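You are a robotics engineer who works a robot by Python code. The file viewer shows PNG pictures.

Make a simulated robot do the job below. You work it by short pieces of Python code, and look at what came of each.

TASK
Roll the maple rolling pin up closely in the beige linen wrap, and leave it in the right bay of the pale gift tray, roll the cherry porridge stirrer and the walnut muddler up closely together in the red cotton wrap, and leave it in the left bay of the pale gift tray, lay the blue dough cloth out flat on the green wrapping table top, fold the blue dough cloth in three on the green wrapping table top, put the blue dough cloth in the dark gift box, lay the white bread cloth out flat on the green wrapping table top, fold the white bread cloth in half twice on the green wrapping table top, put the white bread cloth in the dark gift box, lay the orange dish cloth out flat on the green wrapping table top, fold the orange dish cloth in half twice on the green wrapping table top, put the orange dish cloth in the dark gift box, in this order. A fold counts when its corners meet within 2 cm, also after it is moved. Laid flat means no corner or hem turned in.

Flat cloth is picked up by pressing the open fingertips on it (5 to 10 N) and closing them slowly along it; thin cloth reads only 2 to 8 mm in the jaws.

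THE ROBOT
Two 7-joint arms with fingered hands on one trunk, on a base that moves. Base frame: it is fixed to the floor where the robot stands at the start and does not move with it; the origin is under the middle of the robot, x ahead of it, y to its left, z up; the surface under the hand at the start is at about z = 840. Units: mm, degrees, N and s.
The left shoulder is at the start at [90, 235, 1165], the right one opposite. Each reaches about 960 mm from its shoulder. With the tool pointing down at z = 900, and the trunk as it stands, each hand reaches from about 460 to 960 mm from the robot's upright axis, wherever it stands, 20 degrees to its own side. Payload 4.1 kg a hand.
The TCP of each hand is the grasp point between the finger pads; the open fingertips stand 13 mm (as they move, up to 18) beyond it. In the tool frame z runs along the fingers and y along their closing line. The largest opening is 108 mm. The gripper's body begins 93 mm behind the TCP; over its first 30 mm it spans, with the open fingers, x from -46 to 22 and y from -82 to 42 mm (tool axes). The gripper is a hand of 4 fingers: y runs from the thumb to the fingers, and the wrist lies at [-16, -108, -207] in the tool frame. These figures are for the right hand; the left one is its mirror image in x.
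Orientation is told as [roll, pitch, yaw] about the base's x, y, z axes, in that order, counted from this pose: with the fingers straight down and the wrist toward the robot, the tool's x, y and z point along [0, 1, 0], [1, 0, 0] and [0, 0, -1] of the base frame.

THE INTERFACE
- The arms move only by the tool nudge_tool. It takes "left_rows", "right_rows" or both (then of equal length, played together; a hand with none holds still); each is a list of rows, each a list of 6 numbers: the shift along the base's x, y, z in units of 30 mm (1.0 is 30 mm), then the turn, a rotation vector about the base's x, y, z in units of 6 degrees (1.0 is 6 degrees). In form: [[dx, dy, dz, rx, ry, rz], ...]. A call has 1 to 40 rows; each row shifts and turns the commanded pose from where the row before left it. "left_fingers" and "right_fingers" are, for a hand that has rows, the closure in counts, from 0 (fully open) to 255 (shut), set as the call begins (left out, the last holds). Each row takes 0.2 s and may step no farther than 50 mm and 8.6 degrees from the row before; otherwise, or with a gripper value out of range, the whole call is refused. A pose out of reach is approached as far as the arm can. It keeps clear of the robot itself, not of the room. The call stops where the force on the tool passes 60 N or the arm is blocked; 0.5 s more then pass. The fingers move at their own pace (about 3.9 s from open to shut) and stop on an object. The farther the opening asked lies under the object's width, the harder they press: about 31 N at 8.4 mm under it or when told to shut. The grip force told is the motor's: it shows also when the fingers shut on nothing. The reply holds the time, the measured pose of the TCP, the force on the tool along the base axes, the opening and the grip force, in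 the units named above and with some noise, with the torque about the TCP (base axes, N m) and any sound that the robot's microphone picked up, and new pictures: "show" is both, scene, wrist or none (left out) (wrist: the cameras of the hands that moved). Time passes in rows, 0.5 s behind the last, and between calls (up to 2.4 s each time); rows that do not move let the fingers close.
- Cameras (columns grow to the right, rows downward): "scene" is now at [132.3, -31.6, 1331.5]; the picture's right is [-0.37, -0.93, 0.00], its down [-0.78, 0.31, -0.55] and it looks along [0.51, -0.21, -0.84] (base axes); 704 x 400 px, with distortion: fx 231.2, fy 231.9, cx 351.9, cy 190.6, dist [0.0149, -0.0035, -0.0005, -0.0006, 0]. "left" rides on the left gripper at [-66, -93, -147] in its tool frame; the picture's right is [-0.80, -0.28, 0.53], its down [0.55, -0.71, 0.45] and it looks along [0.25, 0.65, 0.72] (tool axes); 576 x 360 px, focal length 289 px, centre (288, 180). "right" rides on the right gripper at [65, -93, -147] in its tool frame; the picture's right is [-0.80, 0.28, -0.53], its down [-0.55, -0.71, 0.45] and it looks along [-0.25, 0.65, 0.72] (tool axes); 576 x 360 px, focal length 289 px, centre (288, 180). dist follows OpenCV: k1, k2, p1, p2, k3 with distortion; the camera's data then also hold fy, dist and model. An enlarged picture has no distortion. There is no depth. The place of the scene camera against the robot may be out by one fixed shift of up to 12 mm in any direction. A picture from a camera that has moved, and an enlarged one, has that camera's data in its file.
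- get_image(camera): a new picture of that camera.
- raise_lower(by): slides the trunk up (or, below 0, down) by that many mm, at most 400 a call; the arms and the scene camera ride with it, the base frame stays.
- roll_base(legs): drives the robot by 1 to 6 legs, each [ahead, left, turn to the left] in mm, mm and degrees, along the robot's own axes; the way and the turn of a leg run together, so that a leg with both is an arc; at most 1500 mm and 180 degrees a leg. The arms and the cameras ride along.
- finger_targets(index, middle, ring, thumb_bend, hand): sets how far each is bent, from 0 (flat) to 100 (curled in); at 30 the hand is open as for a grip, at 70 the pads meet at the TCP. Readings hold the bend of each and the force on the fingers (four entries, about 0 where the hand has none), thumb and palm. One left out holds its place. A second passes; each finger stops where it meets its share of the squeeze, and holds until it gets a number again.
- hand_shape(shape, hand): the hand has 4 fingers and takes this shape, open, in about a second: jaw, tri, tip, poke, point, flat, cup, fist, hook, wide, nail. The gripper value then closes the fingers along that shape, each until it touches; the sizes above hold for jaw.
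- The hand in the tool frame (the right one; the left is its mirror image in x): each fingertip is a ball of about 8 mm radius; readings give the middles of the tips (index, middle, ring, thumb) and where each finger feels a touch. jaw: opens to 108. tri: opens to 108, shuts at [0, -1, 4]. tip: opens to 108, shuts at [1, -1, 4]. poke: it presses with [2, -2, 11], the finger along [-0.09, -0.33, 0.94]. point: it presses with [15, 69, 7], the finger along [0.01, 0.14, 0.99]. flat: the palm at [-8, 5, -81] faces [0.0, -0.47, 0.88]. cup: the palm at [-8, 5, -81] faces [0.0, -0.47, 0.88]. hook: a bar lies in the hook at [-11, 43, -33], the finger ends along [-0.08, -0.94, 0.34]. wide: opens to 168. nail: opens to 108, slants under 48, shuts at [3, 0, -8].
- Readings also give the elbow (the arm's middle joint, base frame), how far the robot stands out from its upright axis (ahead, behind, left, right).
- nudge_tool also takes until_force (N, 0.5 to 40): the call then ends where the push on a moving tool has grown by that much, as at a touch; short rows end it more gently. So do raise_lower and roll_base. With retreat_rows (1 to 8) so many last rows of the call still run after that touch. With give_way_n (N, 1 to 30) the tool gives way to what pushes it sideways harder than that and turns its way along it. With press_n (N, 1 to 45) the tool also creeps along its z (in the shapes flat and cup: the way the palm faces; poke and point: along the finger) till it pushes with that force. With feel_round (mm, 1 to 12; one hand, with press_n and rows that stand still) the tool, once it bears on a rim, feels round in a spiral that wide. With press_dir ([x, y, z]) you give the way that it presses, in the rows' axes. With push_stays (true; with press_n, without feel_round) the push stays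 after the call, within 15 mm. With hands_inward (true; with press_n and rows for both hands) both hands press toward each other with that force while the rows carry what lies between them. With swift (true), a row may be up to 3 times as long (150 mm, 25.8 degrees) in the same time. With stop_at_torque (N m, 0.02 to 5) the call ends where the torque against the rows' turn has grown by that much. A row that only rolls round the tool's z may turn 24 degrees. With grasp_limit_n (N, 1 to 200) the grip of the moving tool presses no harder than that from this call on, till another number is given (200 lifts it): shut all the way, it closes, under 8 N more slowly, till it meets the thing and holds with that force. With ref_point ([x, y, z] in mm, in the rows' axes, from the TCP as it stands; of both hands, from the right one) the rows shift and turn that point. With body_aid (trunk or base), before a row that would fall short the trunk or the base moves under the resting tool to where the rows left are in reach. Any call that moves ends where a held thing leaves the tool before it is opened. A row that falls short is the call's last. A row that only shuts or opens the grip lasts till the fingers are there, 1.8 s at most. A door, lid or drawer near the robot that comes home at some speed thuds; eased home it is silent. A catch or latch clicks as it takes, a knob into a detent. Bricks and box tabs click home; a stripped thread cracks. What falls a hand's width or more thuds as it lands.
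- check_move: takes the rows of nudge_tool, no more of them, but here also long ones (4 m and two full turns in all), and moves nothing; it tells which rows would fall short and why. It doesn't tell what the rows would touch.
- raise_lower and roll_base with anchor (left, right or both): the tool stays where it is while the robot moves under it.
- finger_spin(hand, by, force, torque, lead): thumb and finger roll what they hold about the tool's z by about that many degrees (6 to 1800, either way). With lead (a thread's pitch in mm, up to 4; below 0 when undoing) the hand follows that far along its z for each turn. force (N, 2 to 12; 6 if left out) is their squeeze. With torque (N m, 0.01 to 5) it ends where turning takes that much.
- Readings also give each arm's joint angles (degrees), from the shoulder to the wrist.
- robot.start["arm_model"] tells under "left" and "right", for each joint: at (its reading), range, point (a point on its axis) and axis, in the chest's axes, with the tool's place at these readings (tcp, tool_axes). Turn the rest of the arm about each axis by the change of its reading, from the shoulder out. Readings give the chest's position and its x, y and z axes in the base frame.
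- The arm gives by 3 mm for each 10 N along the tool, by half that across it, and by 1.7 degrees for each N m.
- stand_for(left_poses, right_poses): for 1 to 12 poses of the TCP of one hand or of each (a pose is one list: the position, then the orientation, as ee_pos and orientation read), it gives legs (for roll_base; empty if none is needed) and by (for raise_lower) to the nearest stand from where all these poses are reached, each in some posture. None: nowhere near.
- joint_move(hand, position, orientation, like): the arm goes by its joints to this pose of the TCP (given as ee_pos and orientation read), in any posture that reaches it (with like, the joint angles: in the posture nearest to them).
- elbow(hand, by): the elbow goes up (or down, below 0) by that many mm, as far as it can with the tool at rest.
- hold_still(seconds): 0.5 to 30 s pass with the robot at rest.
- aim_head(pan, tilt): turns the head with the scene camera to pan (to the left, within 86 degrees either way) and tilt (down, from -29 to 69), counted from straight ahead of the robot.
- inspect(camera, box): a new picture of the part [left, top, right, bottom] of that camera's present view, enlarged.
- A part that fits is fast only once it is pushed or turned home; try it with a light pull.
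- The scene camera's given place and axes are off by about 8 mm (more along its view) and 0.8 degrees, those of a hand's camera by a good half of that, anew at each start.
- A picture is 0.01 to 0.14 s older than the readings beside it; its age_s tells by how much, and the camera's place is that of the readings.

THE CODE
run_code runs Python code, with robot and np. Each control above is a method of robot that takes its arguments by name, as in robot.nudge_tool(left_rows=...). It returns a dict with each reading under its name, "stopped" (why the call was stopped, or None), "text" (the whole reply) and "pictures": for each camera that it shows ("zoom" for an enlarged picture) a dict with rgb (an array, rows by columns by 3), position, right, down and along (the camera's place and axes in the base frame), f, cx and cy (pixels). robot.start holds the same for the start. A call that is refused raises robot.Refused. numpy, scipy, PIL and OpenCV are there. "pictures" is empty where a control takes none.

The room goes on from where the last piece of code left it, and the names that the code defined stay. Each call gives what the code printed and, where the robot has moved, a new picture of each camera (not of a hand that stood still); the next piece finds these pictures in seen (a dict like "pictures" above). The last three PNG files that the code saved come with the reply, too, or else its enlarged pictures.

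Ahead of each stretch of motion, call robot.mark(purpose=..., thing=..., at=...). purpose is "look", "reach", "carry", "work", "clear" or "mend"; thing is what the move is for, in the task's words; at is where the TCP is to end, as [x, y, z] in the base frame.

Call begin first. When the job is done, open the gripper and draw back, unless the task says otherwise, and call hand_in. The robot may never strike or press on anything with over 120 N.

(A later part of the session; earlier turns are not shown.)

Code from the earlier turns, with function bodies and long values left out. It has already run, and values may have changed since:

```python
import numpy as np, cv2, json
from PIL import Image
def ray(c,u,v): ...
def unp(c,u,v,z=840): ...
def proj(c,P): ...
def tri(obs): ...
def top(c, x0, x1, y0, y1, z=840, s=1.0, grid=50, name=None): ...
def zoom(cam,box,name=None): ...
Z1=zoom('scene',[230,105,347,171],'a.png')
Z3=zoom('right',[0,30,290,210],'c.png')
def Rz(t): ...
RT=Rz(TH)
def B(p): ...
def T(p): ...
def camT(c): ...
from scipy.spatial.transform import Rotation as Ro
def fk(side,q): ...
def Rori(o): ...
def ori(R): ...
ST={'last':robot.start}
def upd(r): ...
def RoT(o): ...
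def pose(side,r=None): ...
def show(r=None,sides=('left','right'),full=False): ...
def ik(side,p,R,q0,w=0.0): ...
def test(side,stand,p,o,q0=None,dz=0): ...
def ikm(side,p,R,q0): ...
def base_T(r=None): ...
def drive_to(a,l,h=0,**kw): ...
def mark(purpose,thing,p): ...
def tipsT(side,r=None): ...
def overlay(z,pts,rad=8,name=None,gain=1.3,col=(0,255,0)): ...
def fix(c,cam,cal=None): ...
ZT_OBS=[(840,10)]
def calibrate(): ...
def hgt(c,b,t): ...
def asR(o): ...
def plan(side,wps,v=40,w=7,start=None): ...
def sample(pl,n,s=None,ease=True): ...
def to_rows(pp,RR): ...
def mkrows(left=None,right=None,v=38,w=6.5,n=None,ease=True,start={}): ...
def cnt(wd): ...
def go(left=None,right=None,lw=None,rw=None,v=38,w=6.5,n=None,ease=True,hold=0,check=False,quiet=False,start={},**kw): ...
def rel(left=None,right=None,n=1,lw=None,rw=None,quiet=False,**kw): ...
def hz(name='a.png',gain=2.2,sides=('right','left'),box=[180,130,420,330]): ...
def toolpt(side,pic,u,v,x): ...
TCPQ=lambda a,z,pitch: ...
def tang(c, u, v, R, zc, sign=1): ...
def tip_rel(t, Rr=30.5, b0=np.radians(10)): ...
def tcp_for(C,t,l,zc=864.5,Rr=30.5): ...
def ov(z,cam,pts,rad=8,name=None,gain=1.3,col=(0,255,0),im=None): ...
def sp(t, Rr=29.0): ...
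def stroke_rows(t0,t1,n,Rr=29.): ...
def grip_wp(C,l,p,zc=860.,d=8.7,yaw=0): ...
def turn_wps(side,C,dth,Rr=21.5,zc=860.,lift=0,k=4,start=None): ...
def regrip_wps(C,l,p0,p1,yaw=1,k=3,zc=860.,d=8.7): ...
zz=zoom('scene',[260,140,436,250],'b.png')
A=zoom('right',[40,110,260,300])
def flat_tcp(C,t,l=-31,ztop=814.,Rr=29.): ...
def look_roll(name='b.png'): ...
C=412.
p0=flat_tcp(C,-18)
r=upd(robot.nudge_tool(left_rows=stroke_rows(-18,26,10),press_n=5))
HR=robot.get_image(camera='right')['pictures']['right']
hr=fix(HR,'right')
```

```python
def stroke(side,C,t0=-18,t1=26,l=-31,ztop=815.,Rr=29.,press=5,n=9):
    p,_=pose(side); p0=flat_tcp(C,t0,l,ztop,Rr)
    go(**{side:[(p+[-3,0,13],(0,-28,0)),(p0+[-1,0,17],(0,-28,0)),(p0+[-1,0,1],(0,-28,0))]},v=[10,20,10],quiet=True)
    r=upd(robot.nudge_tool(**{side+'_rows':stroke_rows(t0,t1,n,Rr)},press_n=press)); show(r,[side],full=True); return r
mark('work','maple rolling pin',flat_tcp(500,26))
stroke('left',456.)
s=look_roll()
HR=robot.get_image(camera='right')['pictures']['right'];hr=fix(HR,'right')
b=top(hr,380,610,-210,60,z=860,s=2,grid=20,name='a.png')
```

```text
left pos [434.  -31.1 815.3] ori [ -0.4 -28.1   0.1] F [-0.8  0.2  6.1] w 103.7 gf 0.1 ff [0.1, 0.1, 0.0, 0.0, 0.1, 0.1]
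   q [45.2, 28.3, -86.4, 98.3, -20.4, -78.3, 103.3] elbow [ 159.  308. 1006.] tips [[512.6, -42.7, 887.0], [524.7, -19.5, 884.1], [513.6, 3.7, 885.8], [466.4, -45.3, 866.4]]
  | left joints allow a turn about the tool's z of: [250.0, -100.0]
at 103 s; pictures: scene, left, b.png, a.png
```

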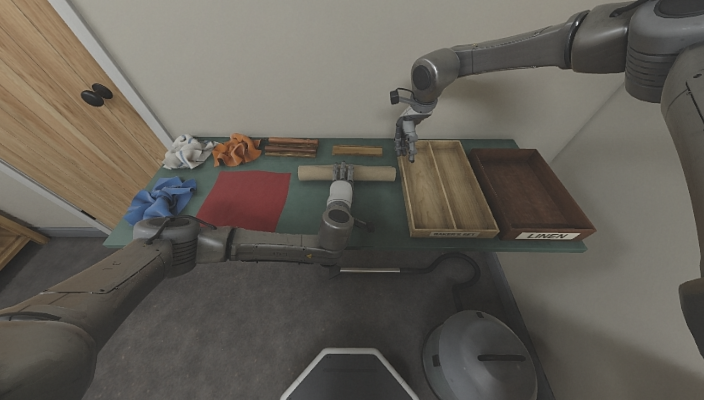

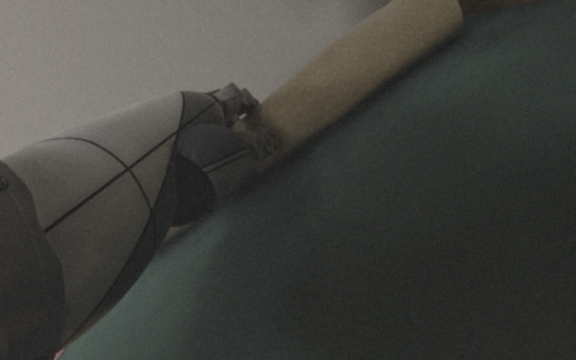

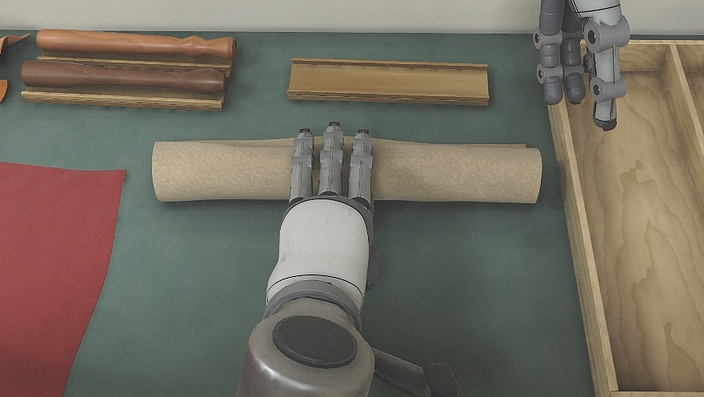

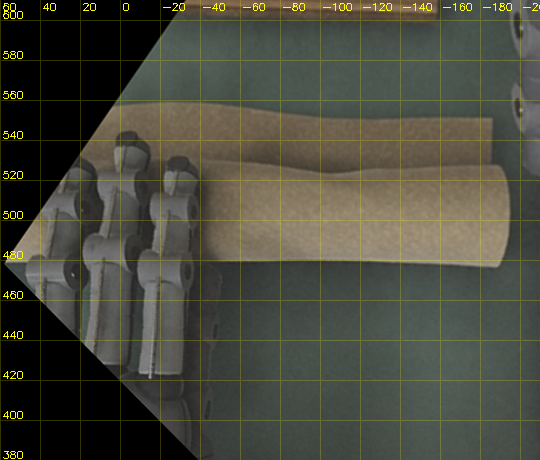

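```python
mark('work','maple rolling pin',flat_tcp(545,26))
stroke('left',501.,ztop=816.)
s=look_roll()
HR=robot.get_image(camera='right')['pictures']['right'];hr=fix(HR,'right')
b=top(hr,380,610,-210,60,z=860,s=2,grid=20,name='a.png')
def Ryp(yaw,p,roll=0): return Ro.from_euler('z',yaw,degrees=True).as_matrix()@Rori((roll,p,0))
go(right=[((545,-17,870),Ryp(0,-15)),((520,-200,960),Ryp(-45,-25)),((475,-385,910),Ryp(-90,-35)),((475,-390,868),Ryp(-90,-15))],check=True,v=60,w=8);
```

```text
left pos [480.  -30.6 815.7] ori [  0.2 -27.9  -0. ] F [-1.2  0.5  6.7] w 0.0 gf 0.0 ff [0.0, 0.0, 0.0, 0.1, 0.0, 0.2]
   q [46.5, 26.6, -82.8, 91.2, -18.2, -72.3, 101.1] elbow [ 167.  295. 1009.] tips [[559.4, -42.9, 887.2], [570.1, -19.2, 884.0], [560.8, 3.8, 887.0], [512.6, -45.1, 866.5]]
  | left joints allow a turn about the tool's z of: [270.0, -120.0]
check 26 every row is in reach
right fingertips at the last pose, as now bent (base frame): [[307.0, -566.0, 873.0], [290.0, -560.0, 874.0], [274.0, -553.0, 878.0], [320.0, -494.0, 855.0]]
at 108 s; pictures: scene, left, b.png, a.png
```

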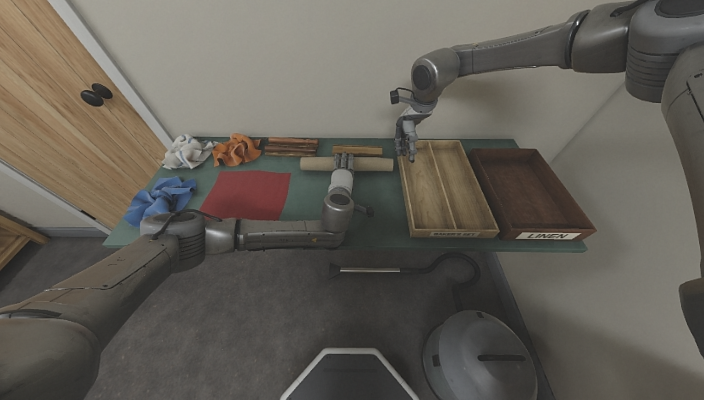

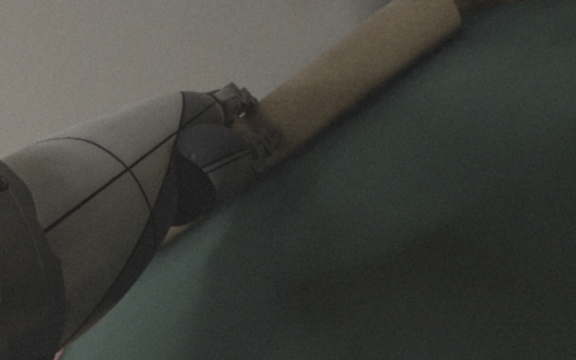

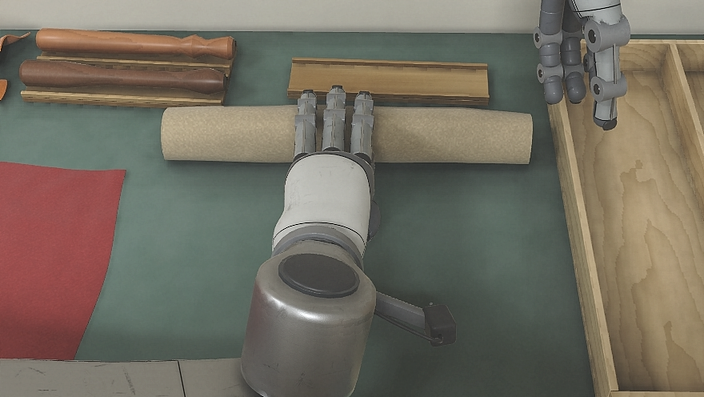

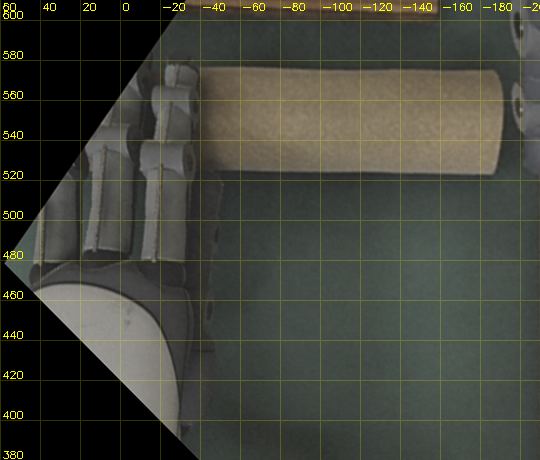

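```python
mark('clear','maple rolling pin',(470,190,950))
p,_=pose('left')
r=go(left=[(p+[-4,0,22],(0,-28,0)),((465,60,900),(0,-20,0)),((470,200,950),(0,-5,0))],v=[12,30,36],quiet=True)
mark('reach','maple rolling pin',(549,-17,864))
r=go(right=[((530,-70,940),(0,3,3)),((547,-17,905),(0,-10,0))],rw=66,quiet=True); show(r)
s=look_roll()
HR=robot.get_image(camera='right')['pictures']['right'];hr=fix(HR,'right')
print('rear',[tang(s,u,v,23.5,861) for u,v in [(180,160),(260,162),(440,163),(520,164)]])
b=top(hr,480,620,-210,160,z=861,s=2,grid=20);a=top(s,480,620,-210,160,z=861,s=2,grid=20)
Image.fromarray(np.vstack([a,b])).save('a.png')
```

```text
left pos [470.2 201.3 948.2] ori [-0.2 -4.7  0.1] F [-1.4 -0.4  1.2] w 0.0 gf 0.1 ff [0.0, 0.0, 0.0, 0.0, 0.0, 0.0]
right pos [547.2 -15.7 905.2] ori [-0.1 -9.9 -0.1] F [ 0.4 -1.9 -0.2] w 66.3 gf 0.2 ff [0.0, 0.0, 0.0, 0.1, 0.1, 0.0]
  | right joints allow a turn about the tool's z of: [80.0, -120.0]
rear [array([543.1, 114. ]), array([542.1,  45.6]), array([ 544.2, -107.9]), array([ 544.4, -176.1])]
at 113 s; pictures: scene, right, left, b.png, a.png
```

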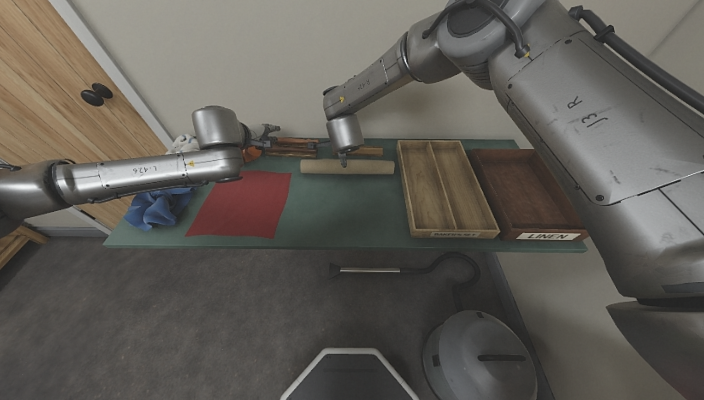

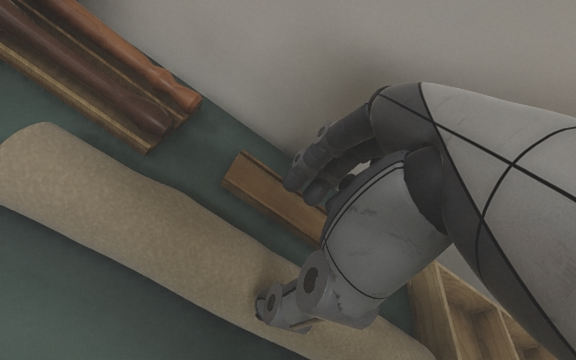

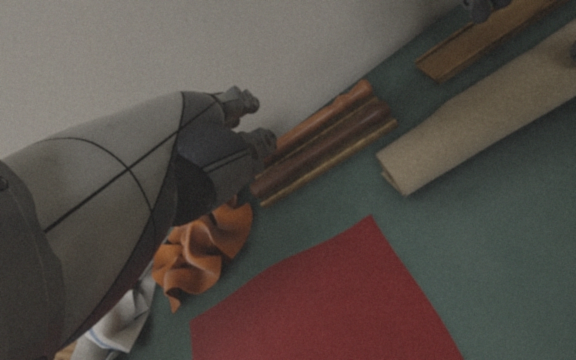

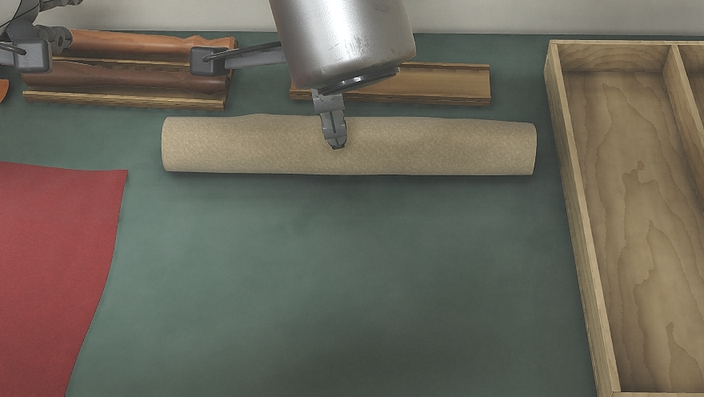

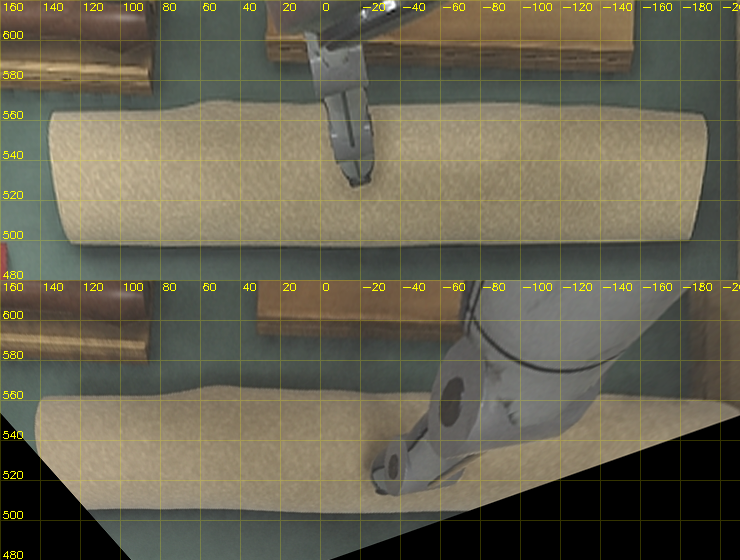

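```python
mark('reach','maple rolling pin',(533,-17,864))
r=go(right=[((534,-17,885),(0,-10,0)),((533,-17,864.5),(0,-10,0))],v=12,quiet=True)
r=rel(right=(0,0,0),n=1,rw=0,grasp_limit_n=15,quiet=True); show(r,['right'],full=True)
mark('carry','maple rolling pin',(475,-390,870))
r=go(right=[((531,-17,890),(0,-14,0)),((510,-25,935),(0,-22,0))],v=[10,18],quiet=True); show(r,['right'],full=True)
s=look_roll()
L=zoom('left',[340,20,576,220]); ov(L,'left',[],name='a.png',gain=1.8)
```

```text
right pos [532.2 -17.8 864.9] ori [-0.1 -9.9  0. ] F [-0.2 -1.2  1.7] w 34.6 gf 14.3 ff [0.0, 0.0, 0.0, 0.0, 0.7, 0.1]
   q [102.0, 13.5, -125.1, 71.1, -123.8, 42.1, -68.0] elbow [ 275. -213. 1311.] tips [[552.5, -9.3, 863.6], [550.4, -27.8, 864.3], [551.3, -45.7, 866.3], [495.7, -22.1, 855.2]]
  | right joints allow a turn about the tool's z of: [90.0, -120.0]
right pos [510.7 -24.7 934.4] ori [  0.2 -22.2  -0.1] F [ 0.5 -1.7 -4.7] w 33.8 gf 14.9 ff [0.1, 0.3, 0.1, 0.0, 0.8, 0.1]
   q [109.6, 16.1, -124.1, 89.3, -139.7, 57.7, -48.5] elbow [ 264. -214. 1367.] tips [[530.9, -16.2, 937.5], [530.4, -34.4, 937.1], [529.2, -52.6, 939.7], [477.2, -28.9, 917.1]]
  | right joints allow a turn about the tool's z of: [280.0, -140.0]
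at 120 s; pictures: scene, right, b.png, a.png
```

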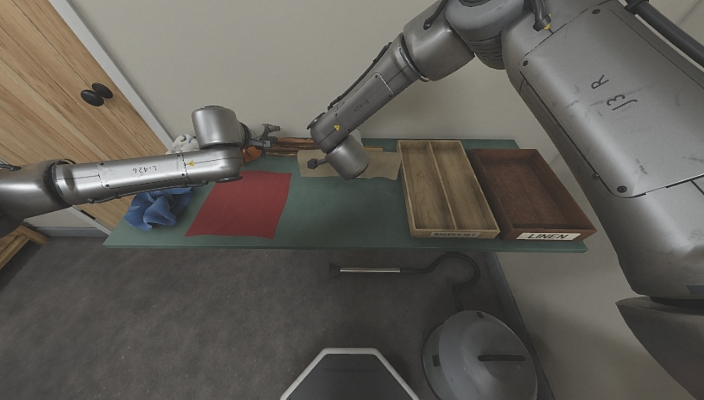

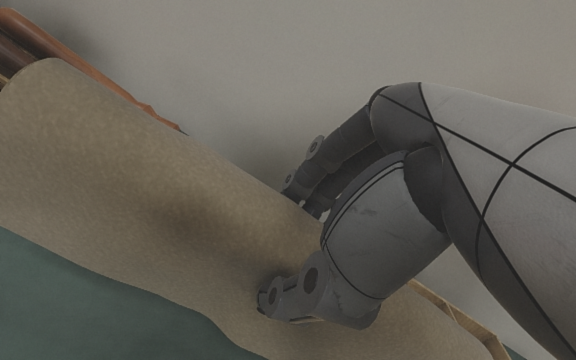

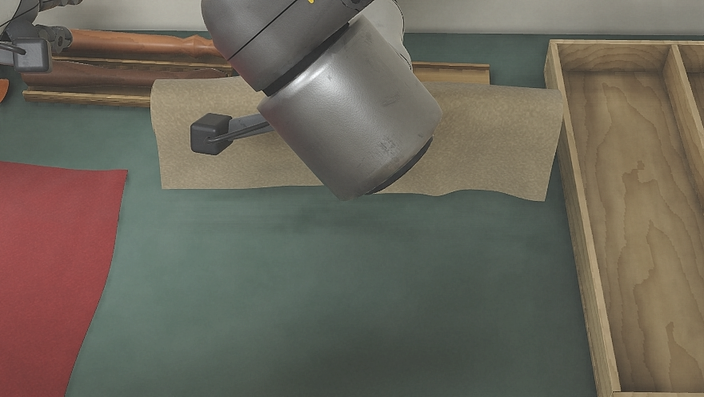

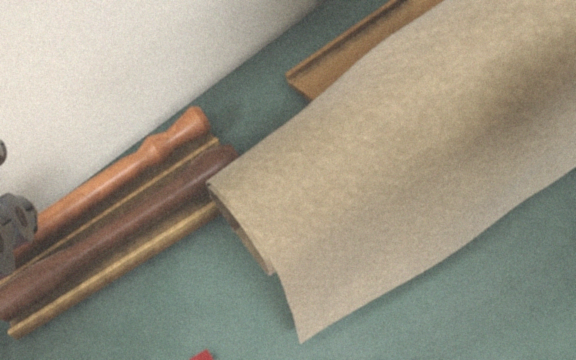

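```python
hl=fix(L,'left'); hr=fix(seen['right'],'right')
print('tail corner',tri([(s,162,189),(hl,300,343)]))
print('edge pt',tri([(s,255,187),(hl,435,265)]))
print('top corner',tri([(s,152,84),(hl,208,182)]))
for u,v in [(0,228),(110,272),(200,318),(255,352)]:
    print([unp(hr,u,v,z).round() for z in (865,875,885)])
for u,v in [(250,187),(310,186),(420,195),(470,190),(545,201)]:
    print('s',[unp(s,u,v,z).round() for z in (865,875,885)])
```

```text
tail corner (array([485.45837119, 125.22347302, 853.56785822]), [array([ 1.8, -1.9]), array([-0.7,  4.6])])
edge pt (array([499.73721395,  52.42941019, 836.47719788]), [array([-1.5,  2.5]), array([-0.2, -5.4])])
top corner (array([507.67892992, 121.69593282, 950.03940314]), [array([ 0.1, -1.7]), array([1.7, 3.2])])
[array([479., 106., 865.]), array([473., 102., 875.]), array([466.,  98., 885.])]
[array([484.,  50., 865.]), array([477.,  49., 875.]), array([470.,  49., 885.])]
[array([482.,  -9., 865.]), array([476.,  -6., 875.]), array([469.,  -3., 885.])]
[array([478., -51., 865.]), array([471., -45., 875.]), array([465., -40., 885.])]
s [array([477.,  51., 865.]), array([468.,  49., 875.]), array([459.,  47., 885.])]
s [array([479.,   1., 865.]), array([470.,   0., 875.]), array([461.,  -1., 885.])]
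s [array([471., -90., 865.]), array([462., -89., 875.]), array([453., -88., 885.])]
s [array([ 477., -131.,  865.]), array([ 468., -130.,  875.]), array([ 459., -128.,  885.])]
s [array([ 466., -192.,  865.]), array([ 457., -189.,  875.]), array([ 449., -187.,  885.])]
at 120 s; pictures: none, as the robot has not moved
```

```python
w=[((500,-90,962),Ryp(-15,-22)),((480,-300,968),Ryp(-70,-22)),((476,-448,962),Ryp(-90,-22))]
c=go(right=w+[((476,-450,911),Ryp(-90,-22)),((476,-394,870),Ryp(-90,-12))],check=True,v=32,w=6)
if 'every row' in c['text']:
    r=go(right=w,v=30,w=5.5,quiet=True); show(r,['right'],full=True)
    zz=zoom('scene',[370,110,560,250],'b.png'); s=fix(zz,'scene')
```

```text
check 22 every row is in reach
right fingertips at the last pose, as now bent (base frame): [[311.0, -556.0, 869.0], [294.0, -550.0, 869.0], [278.0, -543.0, 873.0], [319.0, -499.0, 859.0]]
right pos [ 475.8 -449.7  962.1] ori [  0.  -22.1 -90. ] F [-0.5  0.5 -2.6] w 33.3 gf 15.0 ff [0.1, 0.0, 0.0, 0.0, 1.0, 0.0]
   q [97.8, 44.0, -124.7, 72.7, -103.2, 92.6, -42.9] elbow [ 254. -415. 1340.] tips [[484.9, -468.9, 965.5], [466.1, -469.4, 964.8], [447.0, -465.6, 968.5], [471.5, -416.1, 944.9]]
  | right joints allow a turn about the tool's z of: [230.0, -110.0]
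at 125 s; pictures: scene, right, b.png
```

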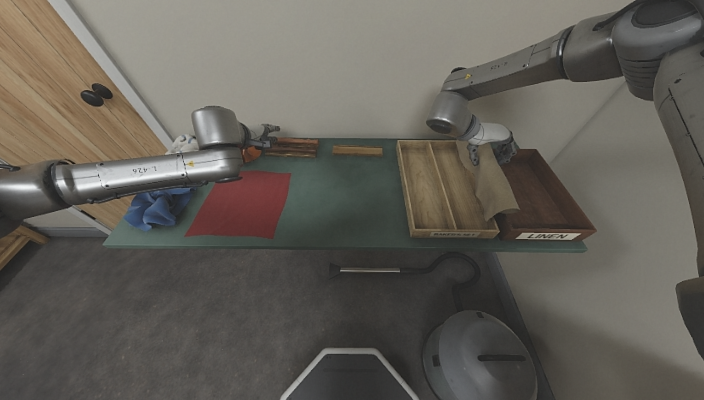

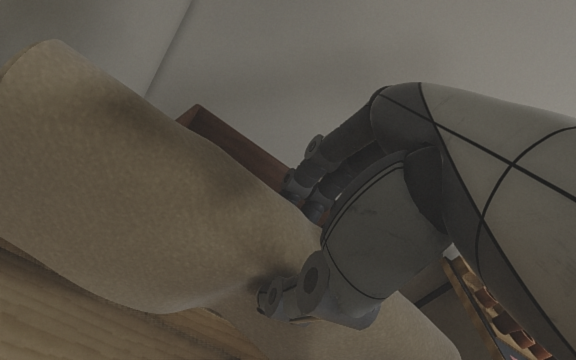

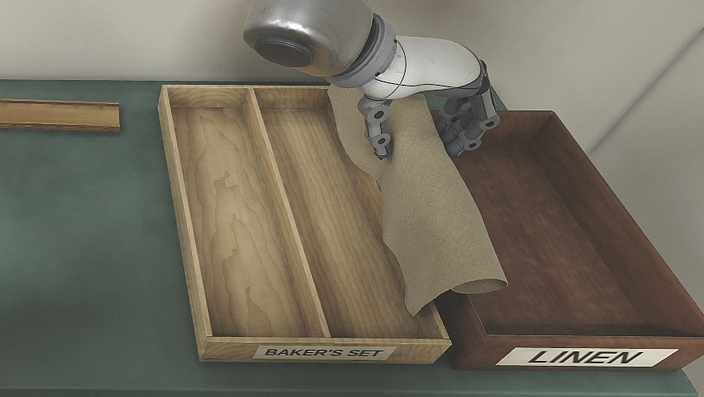

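```python
hr=fix(seen['right'],'right')
for u,v in [(329,92),(352,165),(380,187),(384,238),(413,316)]:
    print('s',[unp(s,u,v,z).round() for z in (880,890,900)])
for u,v in [(0,237),(100,293),(160,313),(205,307),(250,350)]:
    print('h',[unp(hr,u,v,z).round() for z in (880,890,900)])
print('near end',unp(s,478,287,955).round(),'far end',[unp(hr,25,55,z).round() for z in (970,980)])
print('tray',[unp(s,*uv,874).round() for uv in [(161,86),(251,87),(206,340),(327,338),(451,341)]])
```

```text
s [array([ 644., -429.,  880.]), array([ 631., -422.,  890.]), array([ 619., -415.,  900.])]
s [array([ 512., -421.,  880.]), array([ 502., -414.,  890.]), array([ 492., -407.,  900.])]
s [array([ 478., -442.,  880.]), array([ 468., -435.,  890.]), array([ 459., -428.,  900.])]
s [array([ 404., -423.,  880.]), array([ 396., -416.,  890.]), array([ 388., -410.,  900.])]
s [array([ 307., -420.,  880.]), array([ 301., -414.,  890.]), array([ 295., -407.,  900.])]
h [array([ 607., -420.,  880.]), array([ 604., -413.,  890.]), array([ 600., -407.,  900.])]
h [array([ 549., -415.,  880.]), array([ 549., -409.,  890.]), array([ 548., -403.,  900.])]
h [array([ 513., -419.,  880.]), array([ 515., -413.,  890.]), array([ 516., -407.,  900.])]
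h [array([ 487., -436.,  880.]), array([ 490., -429.,  890.]), array([ 493., -422.,  900.])]
h [array([ 447., -423.,  880.]), array([ 452., -416.,  890.]), array([ 458., -410.,  900.])]
near end [ 291. -437.  955.] far end [array([ 633., -444.,  970.]), array([ 623., -428.,  980.])]
tray [array([ 659., -214.,  874.]), array([ 659., -333.,  874.]), array([ 281., -217.,  874.]), array([ 285., -333.,  874.]), array([ 284., -451.,  874.])]
at 125 s; pictures: none, as the robot has not moved
```

```python
w=[((482,-447,935),Ryp(-90,-22)),((483,-446,917),Ryp(-90,-22)),((483,-428,909),Ryp(-90,-22)),((483,-408,897),Ryp(-90,-21)),((483,-397,885),Ryp(-90,-16)),((483,-394,879),Ryp(-90,-10))]
r=go(right=w,v=[16,10,9,9,8,6],w=4,quiet=True); show(r,['right'])
r=rel(right=(0,0,-14),n=7,until_force=5,quiet=True); show(r,['right'],full=True)
zz=zoom('scene',[370,110,560,250],'b.png'); s=fix(zz,'scene')
```

```text
right pos [ 482.6 -392.6  878.5] ori [ -0.4  -9.8 -89.8] F [-0.2 -1.4 -3.3] w 33.3 gf 15.0 ff [0.0, 0.0, 0.0, 0.0, 1.0, 0.0]
  | right joints allow a turn about the tool's z of: [90.0, -100.0]
STOPPED: stopped in row 4 (right hand): the force on the tool changed by as much as was asked; the commanded pose now lies on the row's line, as far along as the tool got
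right pos [ 482.9 -393.2  875.3] ori [ -0.1  -9.8 -89.9] F [ 0.6 -1.1 -1.7] w 33.3 gf 15.1 ff [0.0, 0.0, 0.0, 0.1, 0.9, 0.0]
   q [89.4, 40.3, -118.6, 66.3, -100.0, 84.4, -42.6] elbow [ 264. -406. 1282.] tips [[493.1, -411.5, 872.6], [473.2, -413.0, 873.8], [454.1, -410.2, 878.2], [478.5, -356.7, 865.7]]
  | right joints allow a turn about the tool's z of: [90.0, -110.0]
  | stopped in row 4 (right hand): the force on the tool changed by as much as was asked; the commanded pose now lies on the row's line, as far along as the tool got
at 130 s; pictures: scene, right, b.png
```

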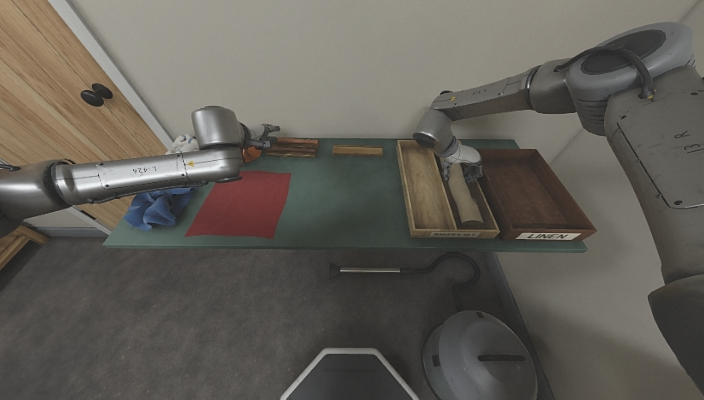

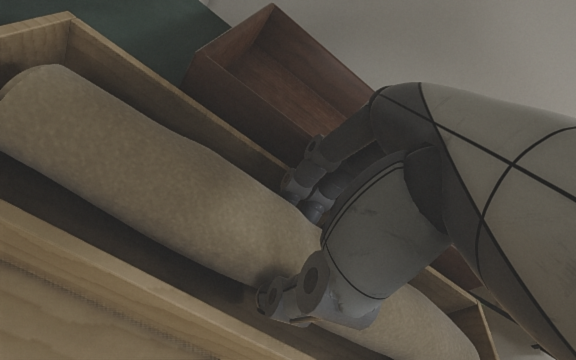

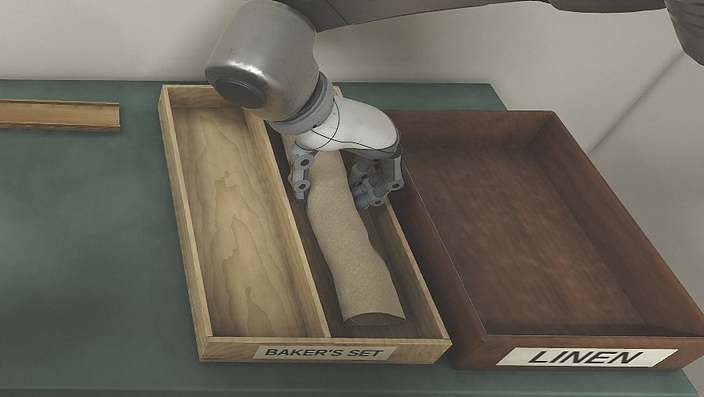

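```python
zz=zoom('scene',[440,185,500,235],'b.png'); s=fix(zz,'scene')
r=upd(robot.hold_still(seconds=0.5)); show(r,['right'])
```

```text
right pos [ 482.8 -393.3  875.3] ori [ -0.1  -9.8 -89.9] F [ 0.5 -1.1 -1.7] w 33.3 gf 15.0 ff [0.1, 0.0, 0.0, 0.0, 1.0, 0.0]
at 130 s; pictures: scene, b.png
```

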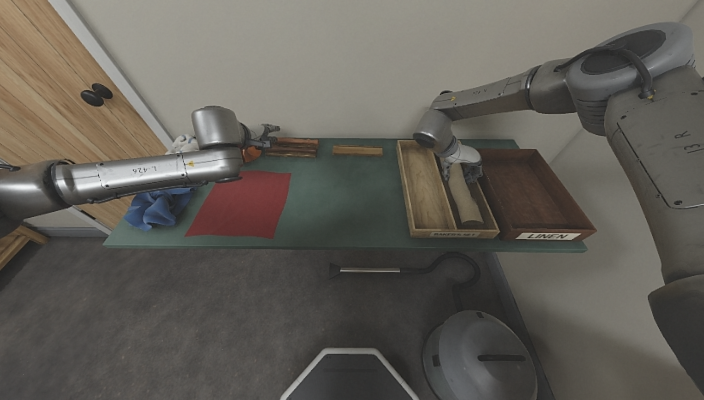

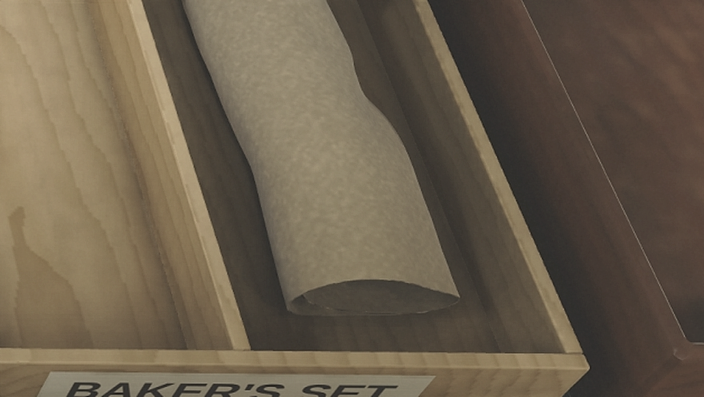

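```python
r=rel(right=(0,0,-2.5),n=2,quiet=True); show(r,['right'])
mark('clear','maple rolling pin',(483,-385,950))
r=rel(right=(0,0,0),n=3,rw=52,quiet=True); show(r,['right'],full=True)
r=go(right=[((483,-392,900),Ryp(-90,-8)),((478,-375,950),Ryp(-80,-5))],v=[12,22],quiet=True); show(r,['right'])
zz=zoom('scene',[390,130,520,245],'b.png'); s=fix(zz,'scene')
```

```text
right pos [ 483.  -393.   874.4] ori [  0.   -9.9 -89.9] F [-0.2 -1.1  3.9] w 33.3 gf 15.1 ff [0.0, 0.1, 0.0, 0.1, 1.0, 0.0]
  | right joints allow a turn about the tool's z of: [90.0, -110.0]
right pos [ 483.3 -392.4  874.7] ori [  0. -10. -90.] F [-1.1  1.1  2.2] w 52.0 gf 0.1 ff [0.0, 2.8, 0.0, 0.0, 0.0, 0.0]
   q [89.3, 40.1, -118.6, 66.0, -100.1, 84.5, -42.5] elbow [ 264. -405. 1281.] tips [[491.2, -427.0, 877.2], [473.3, -426.3, 876.7], [454.9, -426.7, 880.6], [479.3, -359.7, 865.5]]
  | right joints allow a turn about the tool's z of: [80.0, -110.0]
right pos [ 477.6 -376.1  947.9] ori [ -0.2  -5.1 -79.8] F [-1.8 -0.8  0.4] w 52.8 gf 0.0 ff [0.1, 0.1, 0.0, 0.0, 0.0, 0.0]
  | right joints allow a turn about the tool's z of: [250.0, -90.0]
at 135 s; pictures: scene, right, b.png
```

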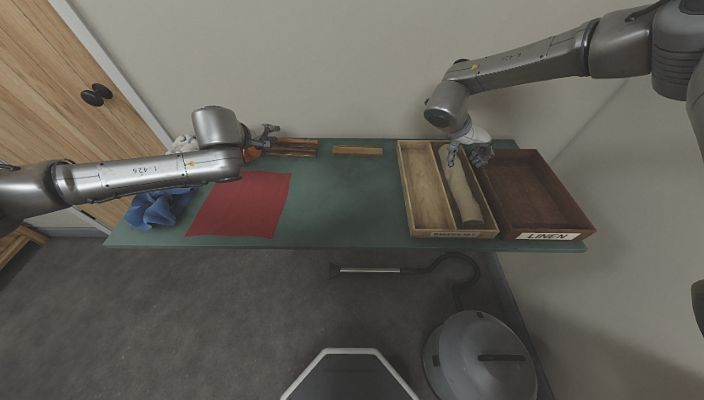

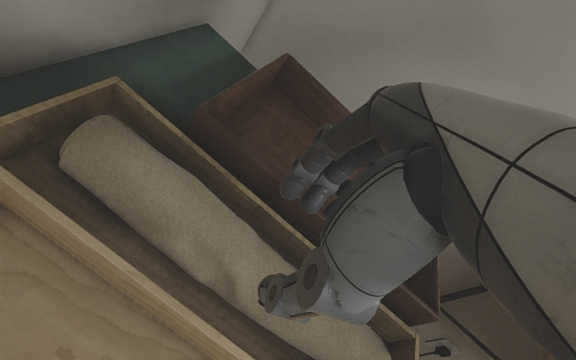

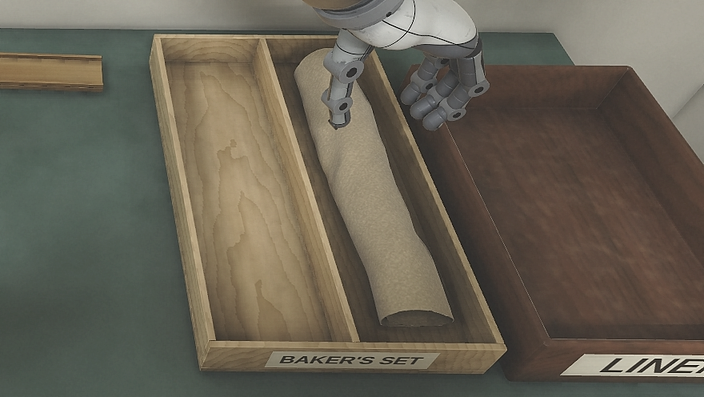

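```python
# calibration update with the touch heights
ZT_OBS[:]=[(838.3,1.0)]
z1=fix(Z1,'scene')
print('stirrer')
for u,v0,v1 in [(175,113,160),(250,116,160),(350,119,161),(440,124,160),(476,118,167),(505,127,158),(548,120,166)]:
    d0,d1=ray(z1,u,v0),ray(z1,u,v1); P=unp(z1,u,(v0+v1)/2,855); print(P.round(1),'dia',(np.arccos(d0@d1)*np.linalg.norm(P-z1['position'])).round(1))
print('muddler')
for u,v0,v1 in [(145,183,236),(210,184,237),(320,196,230),(400,198,232),(450,197,234),(512,190,243),(540,197,235)]:
    d0,d1=ray(z1,u,v0),ray(z1,u,v1); P=unp(z1,u,(v0+v1)/2,856); print(P.round(1),'dia',(np.arccos(d0@d1)*np.linalg.norm(P-z1['position'])).round(1))
A=zoom('scene',[255,128,335,168],'a.png')
L=zoom('left',[240,60,420,215]); ov(L,'left',[],name='b.png',gain=2)
hl=fix(L,'left'); a=top(hl,580,720,60,300,z=855,s=3,grid=20); b=top(fix(Z3,'right'),580,720,60,300,z=855,s=3,grid=20)
Image.fromarray(np.hstack([a,b])).save('c.png')
print(ST['last']['right_joint angles'])
```

```text
stirrer
[674.2 270.1 855. ] dia 22.2
[672.4 233.5 855. ] dia 20.7
[670.  184.9 855. ] dia 19.7
[667.7 141.1 855. ] dia 16.9
[667.  123.7 855. ] dia 23.0
[666.7 109.6 855. ] dia 14.6
[666.   88.8 855. ] dia 21.6
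muddler
[624.3 274.2 856. ] dia 24.2
[623.  243.9 856. ] dia 24.2
[620.3 192.5 856. ] dia 15.5
[618.3 155.2 856. ] dia 15.5
[617.5 132.  856. ] dia 16.9
[616.2 103.1 856. ] dia 24.1
[616.3  90.1 856. ] dia 17.3
[97.3, 48.5, -116.7, 79.3, -101.0, 82.5, -48.4]
at 135 s; pictures: a.png, b.png, c.png
```

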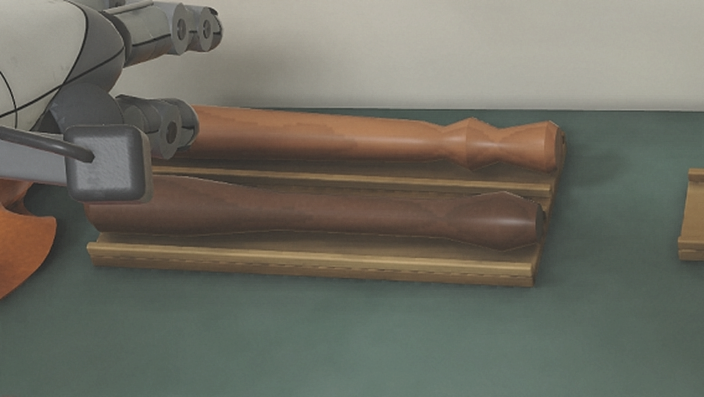

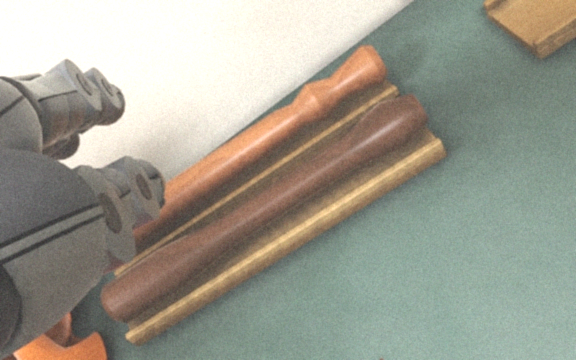

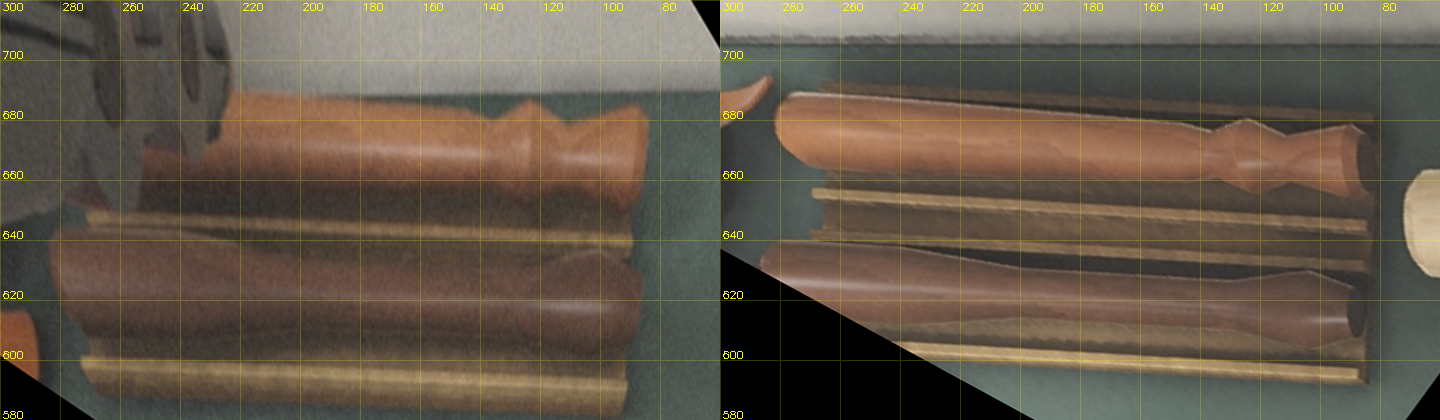

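```python
pic=robot.get_image(camera='right')['pictures']['right']
print('open 68',[toolpt('right',pic,*uv,x) for uv,x in [((302,155),20),((322,133),21),((271,305),4),((312,276),6)]])
print('open 32',[toolpt('right',pic,*uv,x) for uv,x in [((293,173),20),((317,140),21),((275,273),7),((309,265),9)]])
def sim(side,q0,q1,stand,zc):
    for t in np.linspace(0,1,11):
        q=np.array(q0)*(1-t)+np.array(q1)*t; p,R,pts=fk(side,q); o=np.array([stand[0]+1,stand[1],zc])
        print(round(t,1),(p+o).round(),'cam',(p+o+R@[65,-93,-147]).round(),'wrist',(pts[5]+o).round(),'elb',(pts[3]+o).round())
q0=np.array(ST['last']['right_joint angles']); st=(-190,240)
for pos,o in [((430,60,1000),(0,0,30)),((400,40,1020),(0,-10,45))]:
    pc=np.array(pos,float)-[st[0]+1,st[1],1242.7]
    q1,e=ik('right',pc,Rori(o),np.array([60,45,-70,105,30,-70,50.]))
    print(pos,o,q1.round(),e); sim('right',q0,q1,st,1242.7)
```

```text
open 68 [array([ 20. ,  38.1, -22.9]), array([ 21. ,  40.9, -43.6]), array([  4. , -49.1, -12.7]), array([  6. , -42.5, -45.6])]
open 32 [array([ 20. ,  24.1, -19.3]), array([ 21. ,  37.4, -39.9]), array([  7. , -33.9, -12. ]), array([  9. , -39.2, -46.2])]
(430, 60, 1000) (0, 0, 30) [ 57.  63. -61. 122.  53. -61.  46.] 0.005904869117648793
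0.0 [472. -90. 954.] cam [ 517.   25. 1092.] wrist [ 434.   32. 1150.] elb [ 238. -150. 1348.]
0.1 [442.  29. 920.] cam [ 499.   60. 1094.] wrist [ 414.   53. 1152.] elb [ 236. -164. 1328.]
0.2 [424. 138. 939.] cam [ 483.   78. 1104.] wrist [ 399.   67. 1160.] elb [ 231. -178. 1309.]
0.3 [426. 216. 991.] cam [ 469.   81. 1111.] wrist [ 389.   73. 1173.] elb [ 225. -192. 1290.]
0.4 [ 449.  253. 1054.] cam [ 453.   77. 1114.] wrist [ 382.   72. 1187.] elb [ 217. -206. 1273.]
0.5 [ 483.  250. 1104.] cam [ 431.   72. 1113.] wrist [ 377.   64. 1199.] elb [ 208. -220. 1256.]
0.6 [ 516.  219. 1126.] cam [ 405.   70. 1113.] wrist [ 374.   51. 1208.] elb [ 197. -234. 1241.]
0.7 [ 534.  174. 1117.] cam [ 379.   71. 1118.] wrist [ 370.   36. 1213.] elb [ 185. -247. 1226.]
0.8 [ 527.  128. 1084.] cam [ 355.   73. 1127.] wrist [ 365.   20. 1214.] elb [ 171. -260. 1214.]
0.9 [ 492.   89. 1040.] cam [ 335.   73. 1138.] wrist [ 357.    5. 1212.] elb [ 157. -272. 1202.]
1.0 [ 430.   60. 1000.] cam [ 317.   70. 1147.] wrist [ 344.   -8. 1207.] elb [ 141. -284. 1192.]
(400, 40, 1020) (0, -10, 45) [ 54.  76. -63. 128.  58. -39.  31.] 0.014481414553078855
0.0 [472. -90. 954.] cam [ 517.   25. 1092.] wrist [ 434.   32. 1150.] elb [ 238. -150. 1348.]
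0.1 [431.  13. 920.] cam [ 494.   49. 1091.] wrist [ 413.   43. 1152.] elb [ 232. -172. 1329.]
0.2 [404. 109. 935.] cam [ 476.   58. 1098.] wrist [ 396.   48. 1161.] elb [ 223. -193. 1310.]
0.3 [399. 179. 982.] cam [ 460.   54. 1105.] wrist [ 385.   44. 1173.] elb [ 211. -213. 1294.]
0.4 [ 415.  213. 1041.] cam [ 442.   42. 1109.] wrist [ 376.   34. 1187.] elb [ 198. -233. 1278.]
0.5 [ 444.  212. 1090.] cam [ 419.   29. 1110.] wrist [ 370.   19. 1199.] elb [ 182. -252. 1265.]
0.6 [ 473.  185. 1117.] cam [ 392.   19. 1111.] wrist [ 3.630e+02 -1.000e+00  1.207e+03] elb [ 165. -270. 1254.]
0.7 [ 490.  145. 1117.] cam [ 361.   12. 1115.] wrist [ 355.  -21. 1211.] elb [ 146. -286. 1244.]
0.8 [ 487.  102. 1094.] cam [ 329.    8. 1123.] wrist [ 344.  -41. 1212.] elb [ 126. -302. 1238.]
0.9 [ 456.   66. 1057.] cam [ 299.    5. 1135.] wrist [ 329.  -58. 1210.] elb [ 106. -316. 1233.]
1.0 [ 400.   40. 1020.] cam [ 271.    3. 1149.] wrist [ 311.  -72. 1205.] elb [  85. -329. 1231.]
at 135 s; pictures: none, as the robot has not moved
```

```python
mark('reach','walnut muddler',(620,186,862))
r=drive_to(-190,235); show(r)
def jmove(side,p,R,like):
    Rb=RT@asR(R)
    return upd(robot.joint_move(hand=side,position=[float(x) for x in B(p)],orientation=[float(x) for x in ori(Rb)],like=[float(x) for x in like]))
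mark('reach','cherry porridge stirrer',(470,10,1000))
try:
    r=jmove('right',(450,20,1000),(0,0,25),[58,58,-62,118,48,-63,52]); show(r,full=True)
except robot.Refused as e: print('refused',e)
```

```text
base [-1.943e+02  2.276e+02  2.000e-01]
left pos [473.  482.4 948.1] ori [-0.3 -4.7 -0.3] F [-0.5  0.8  1.4] w 0.0 gf 0.1 ff [0.0, 0.1, 0.1, 0.0, 0.0, 0.1]
right pos [476.8 -94.4 948.5] ori [ -0.2  -5.2 -80.1] F [-1.5 -0.3  0.5] w 52.8 gf 0.1 ff [0.0, 0.1, 0.1, 0.1, 0.0, 0.0]
left pos [473.1 480.8 948.4] ori [-0.2 -4.7 -0.3] F [-2.9 -0.5  1. ] w 0.0 gf 0.0 ff [0.0, 0.0, 0.1, 0.1, 0.1, 0.0]
   q [53.9, 63.6, -69.1, 116.9, 31.3, -64.6, 77.5] elbow [ 129.  761. 1176.] tips [[574.5, 467.5, 983.8], [585.6, 491.1, 977.7], [576.1, 515.4, 982.8], [523.0, 466.3, 982.4]]
right pos [449.5  19.5 999.7] ori [ 0.2  0.2 25.1] F [-1.2 -0.2  0.2] w 52.5 gf 0.1 ff [0.0, 0.1, 0.1, 0.0, 0.1, 0.1]
   q [55.0, 65.4, -58.6, 120.4, 53.7, -61.2, 46.7] elbow [ 132. -302. 1194.] tips [[477.4, 41.3, 996.1], [483.6, 25.2, 995.8], [493.1, 8.6, 999.4], [420.6, 1.6, 996.4]]
at 141 s; pictures: scene, right, left
```

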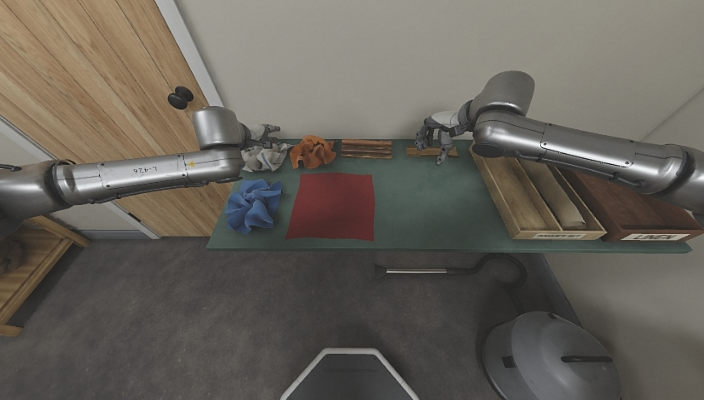

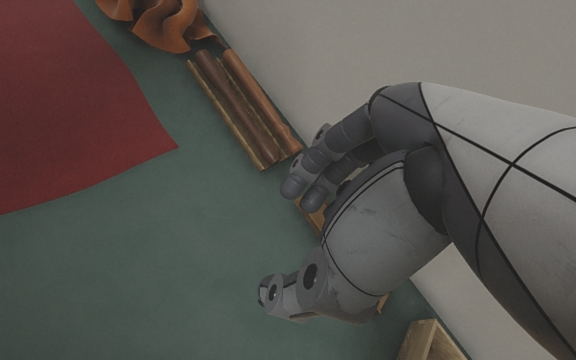

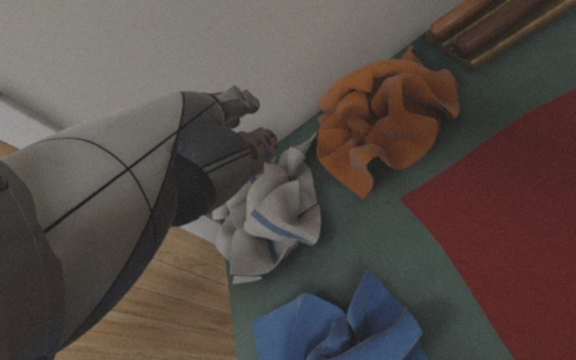

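```python
zz=zoom('scene',[270,130,410,250],'b.png'); s=fix(zz,'scene'); SR=zz
print('red BR from right cam',unp(fix(seen['right'],'right'),179,147,839).round(),'BL from left cam',unp(fix(seen['left'],'left'),401,199,839).round())
top(s,230,730,60,480,z=839,s=1.6,grid=20,name='a.png')
mark('reach','walnut muddler',(620.5,184,862))
r=upd(robot.hand_shape(shape='jaw',hand='left'))
r=go(left=[((540,340,965),(0,-2,-1)),((612,195,930),(0,0,-2.6)),((620,184,892),(0,0,-2.6))],lw=27,v=[30,28,14],quiet=True); show(r,['left'],full=True)
```

```text
red BR from right cam [519. 164. 839.] BL from left cam [519. 411. 839.]
left pos [619.4 184.1 892.3] ori [ 0.   0.  -2.6] F [ 0.2 -0.   1.4] w 27.3 gf 0.1 ff [0.0, 0.1, 0.0, 0.0, 0.0, 0.0]
   q [73.2, 13.0, -76.8, 57.5, 41.8, -59.9, 68.8] elbow [ 262.  443. 1142.] tips [[640.0, 175.8, 887.4], [641.1, 192.5, 888.2], [643.2, 210.1, 892.5], [597.4, 187.0, 888.8]]
  | left joints allow a turn about the tool's z of: [50.0, -40.0]
at 147 s; pictures: scene, left, b.png, a.png
```

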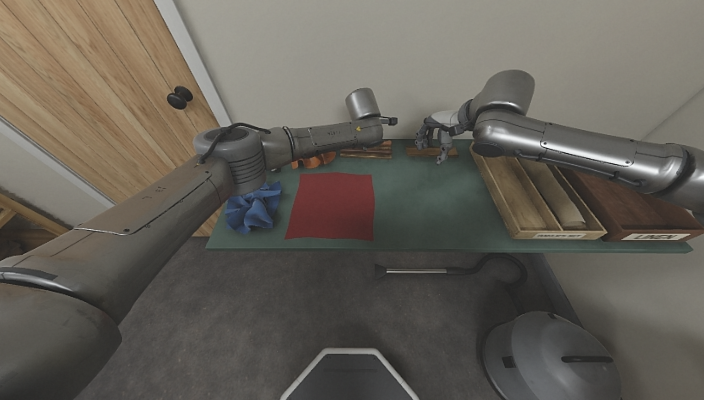

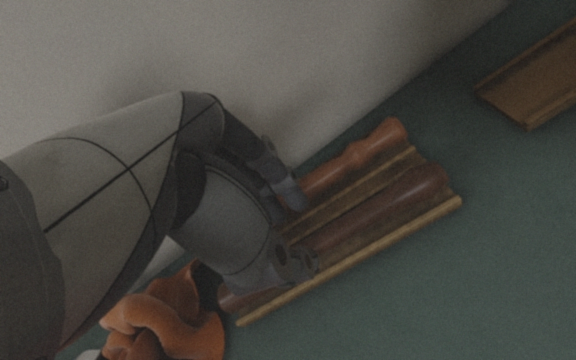

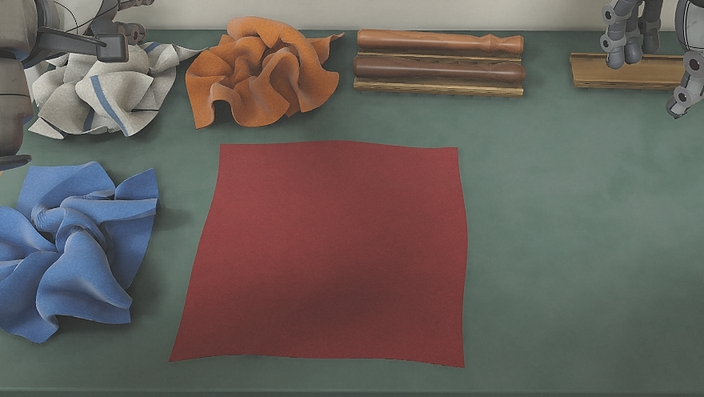

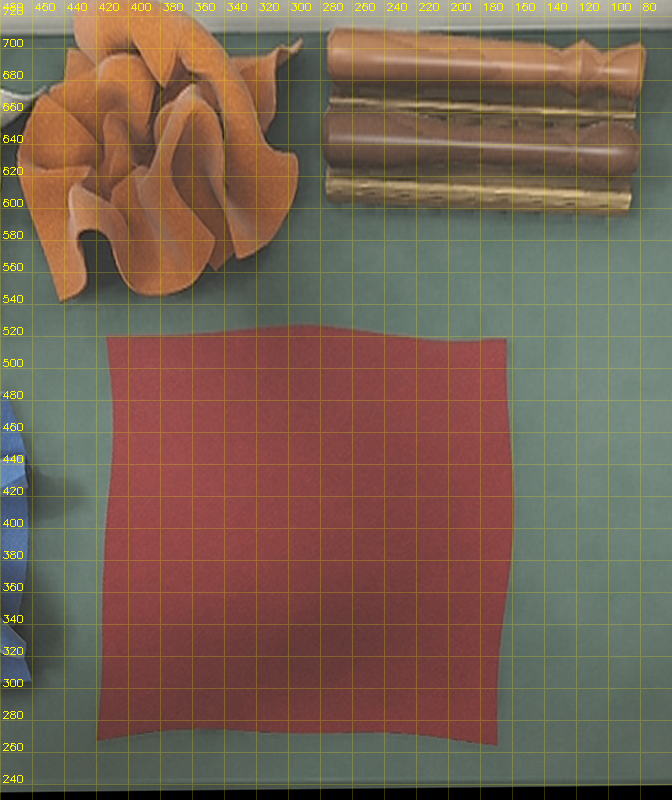

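```python
hl=fix(seen['left'],'left'); R_=zoom('right',[160,20,340,190]); hr=fix(R_,'right')
a=top(hl,580,720,60,300,z=854,s=3,grid=20); b=top(hr,580,720,60,300,z=854,s=3,grid=20)
Image.fromarray(np.hstack([a,b])).save('a.png'); ov(R_,'right',tipsT('left'),name='b.png',gain=2)
```

```text
at 147 s; pictures: a.png, b.png
```

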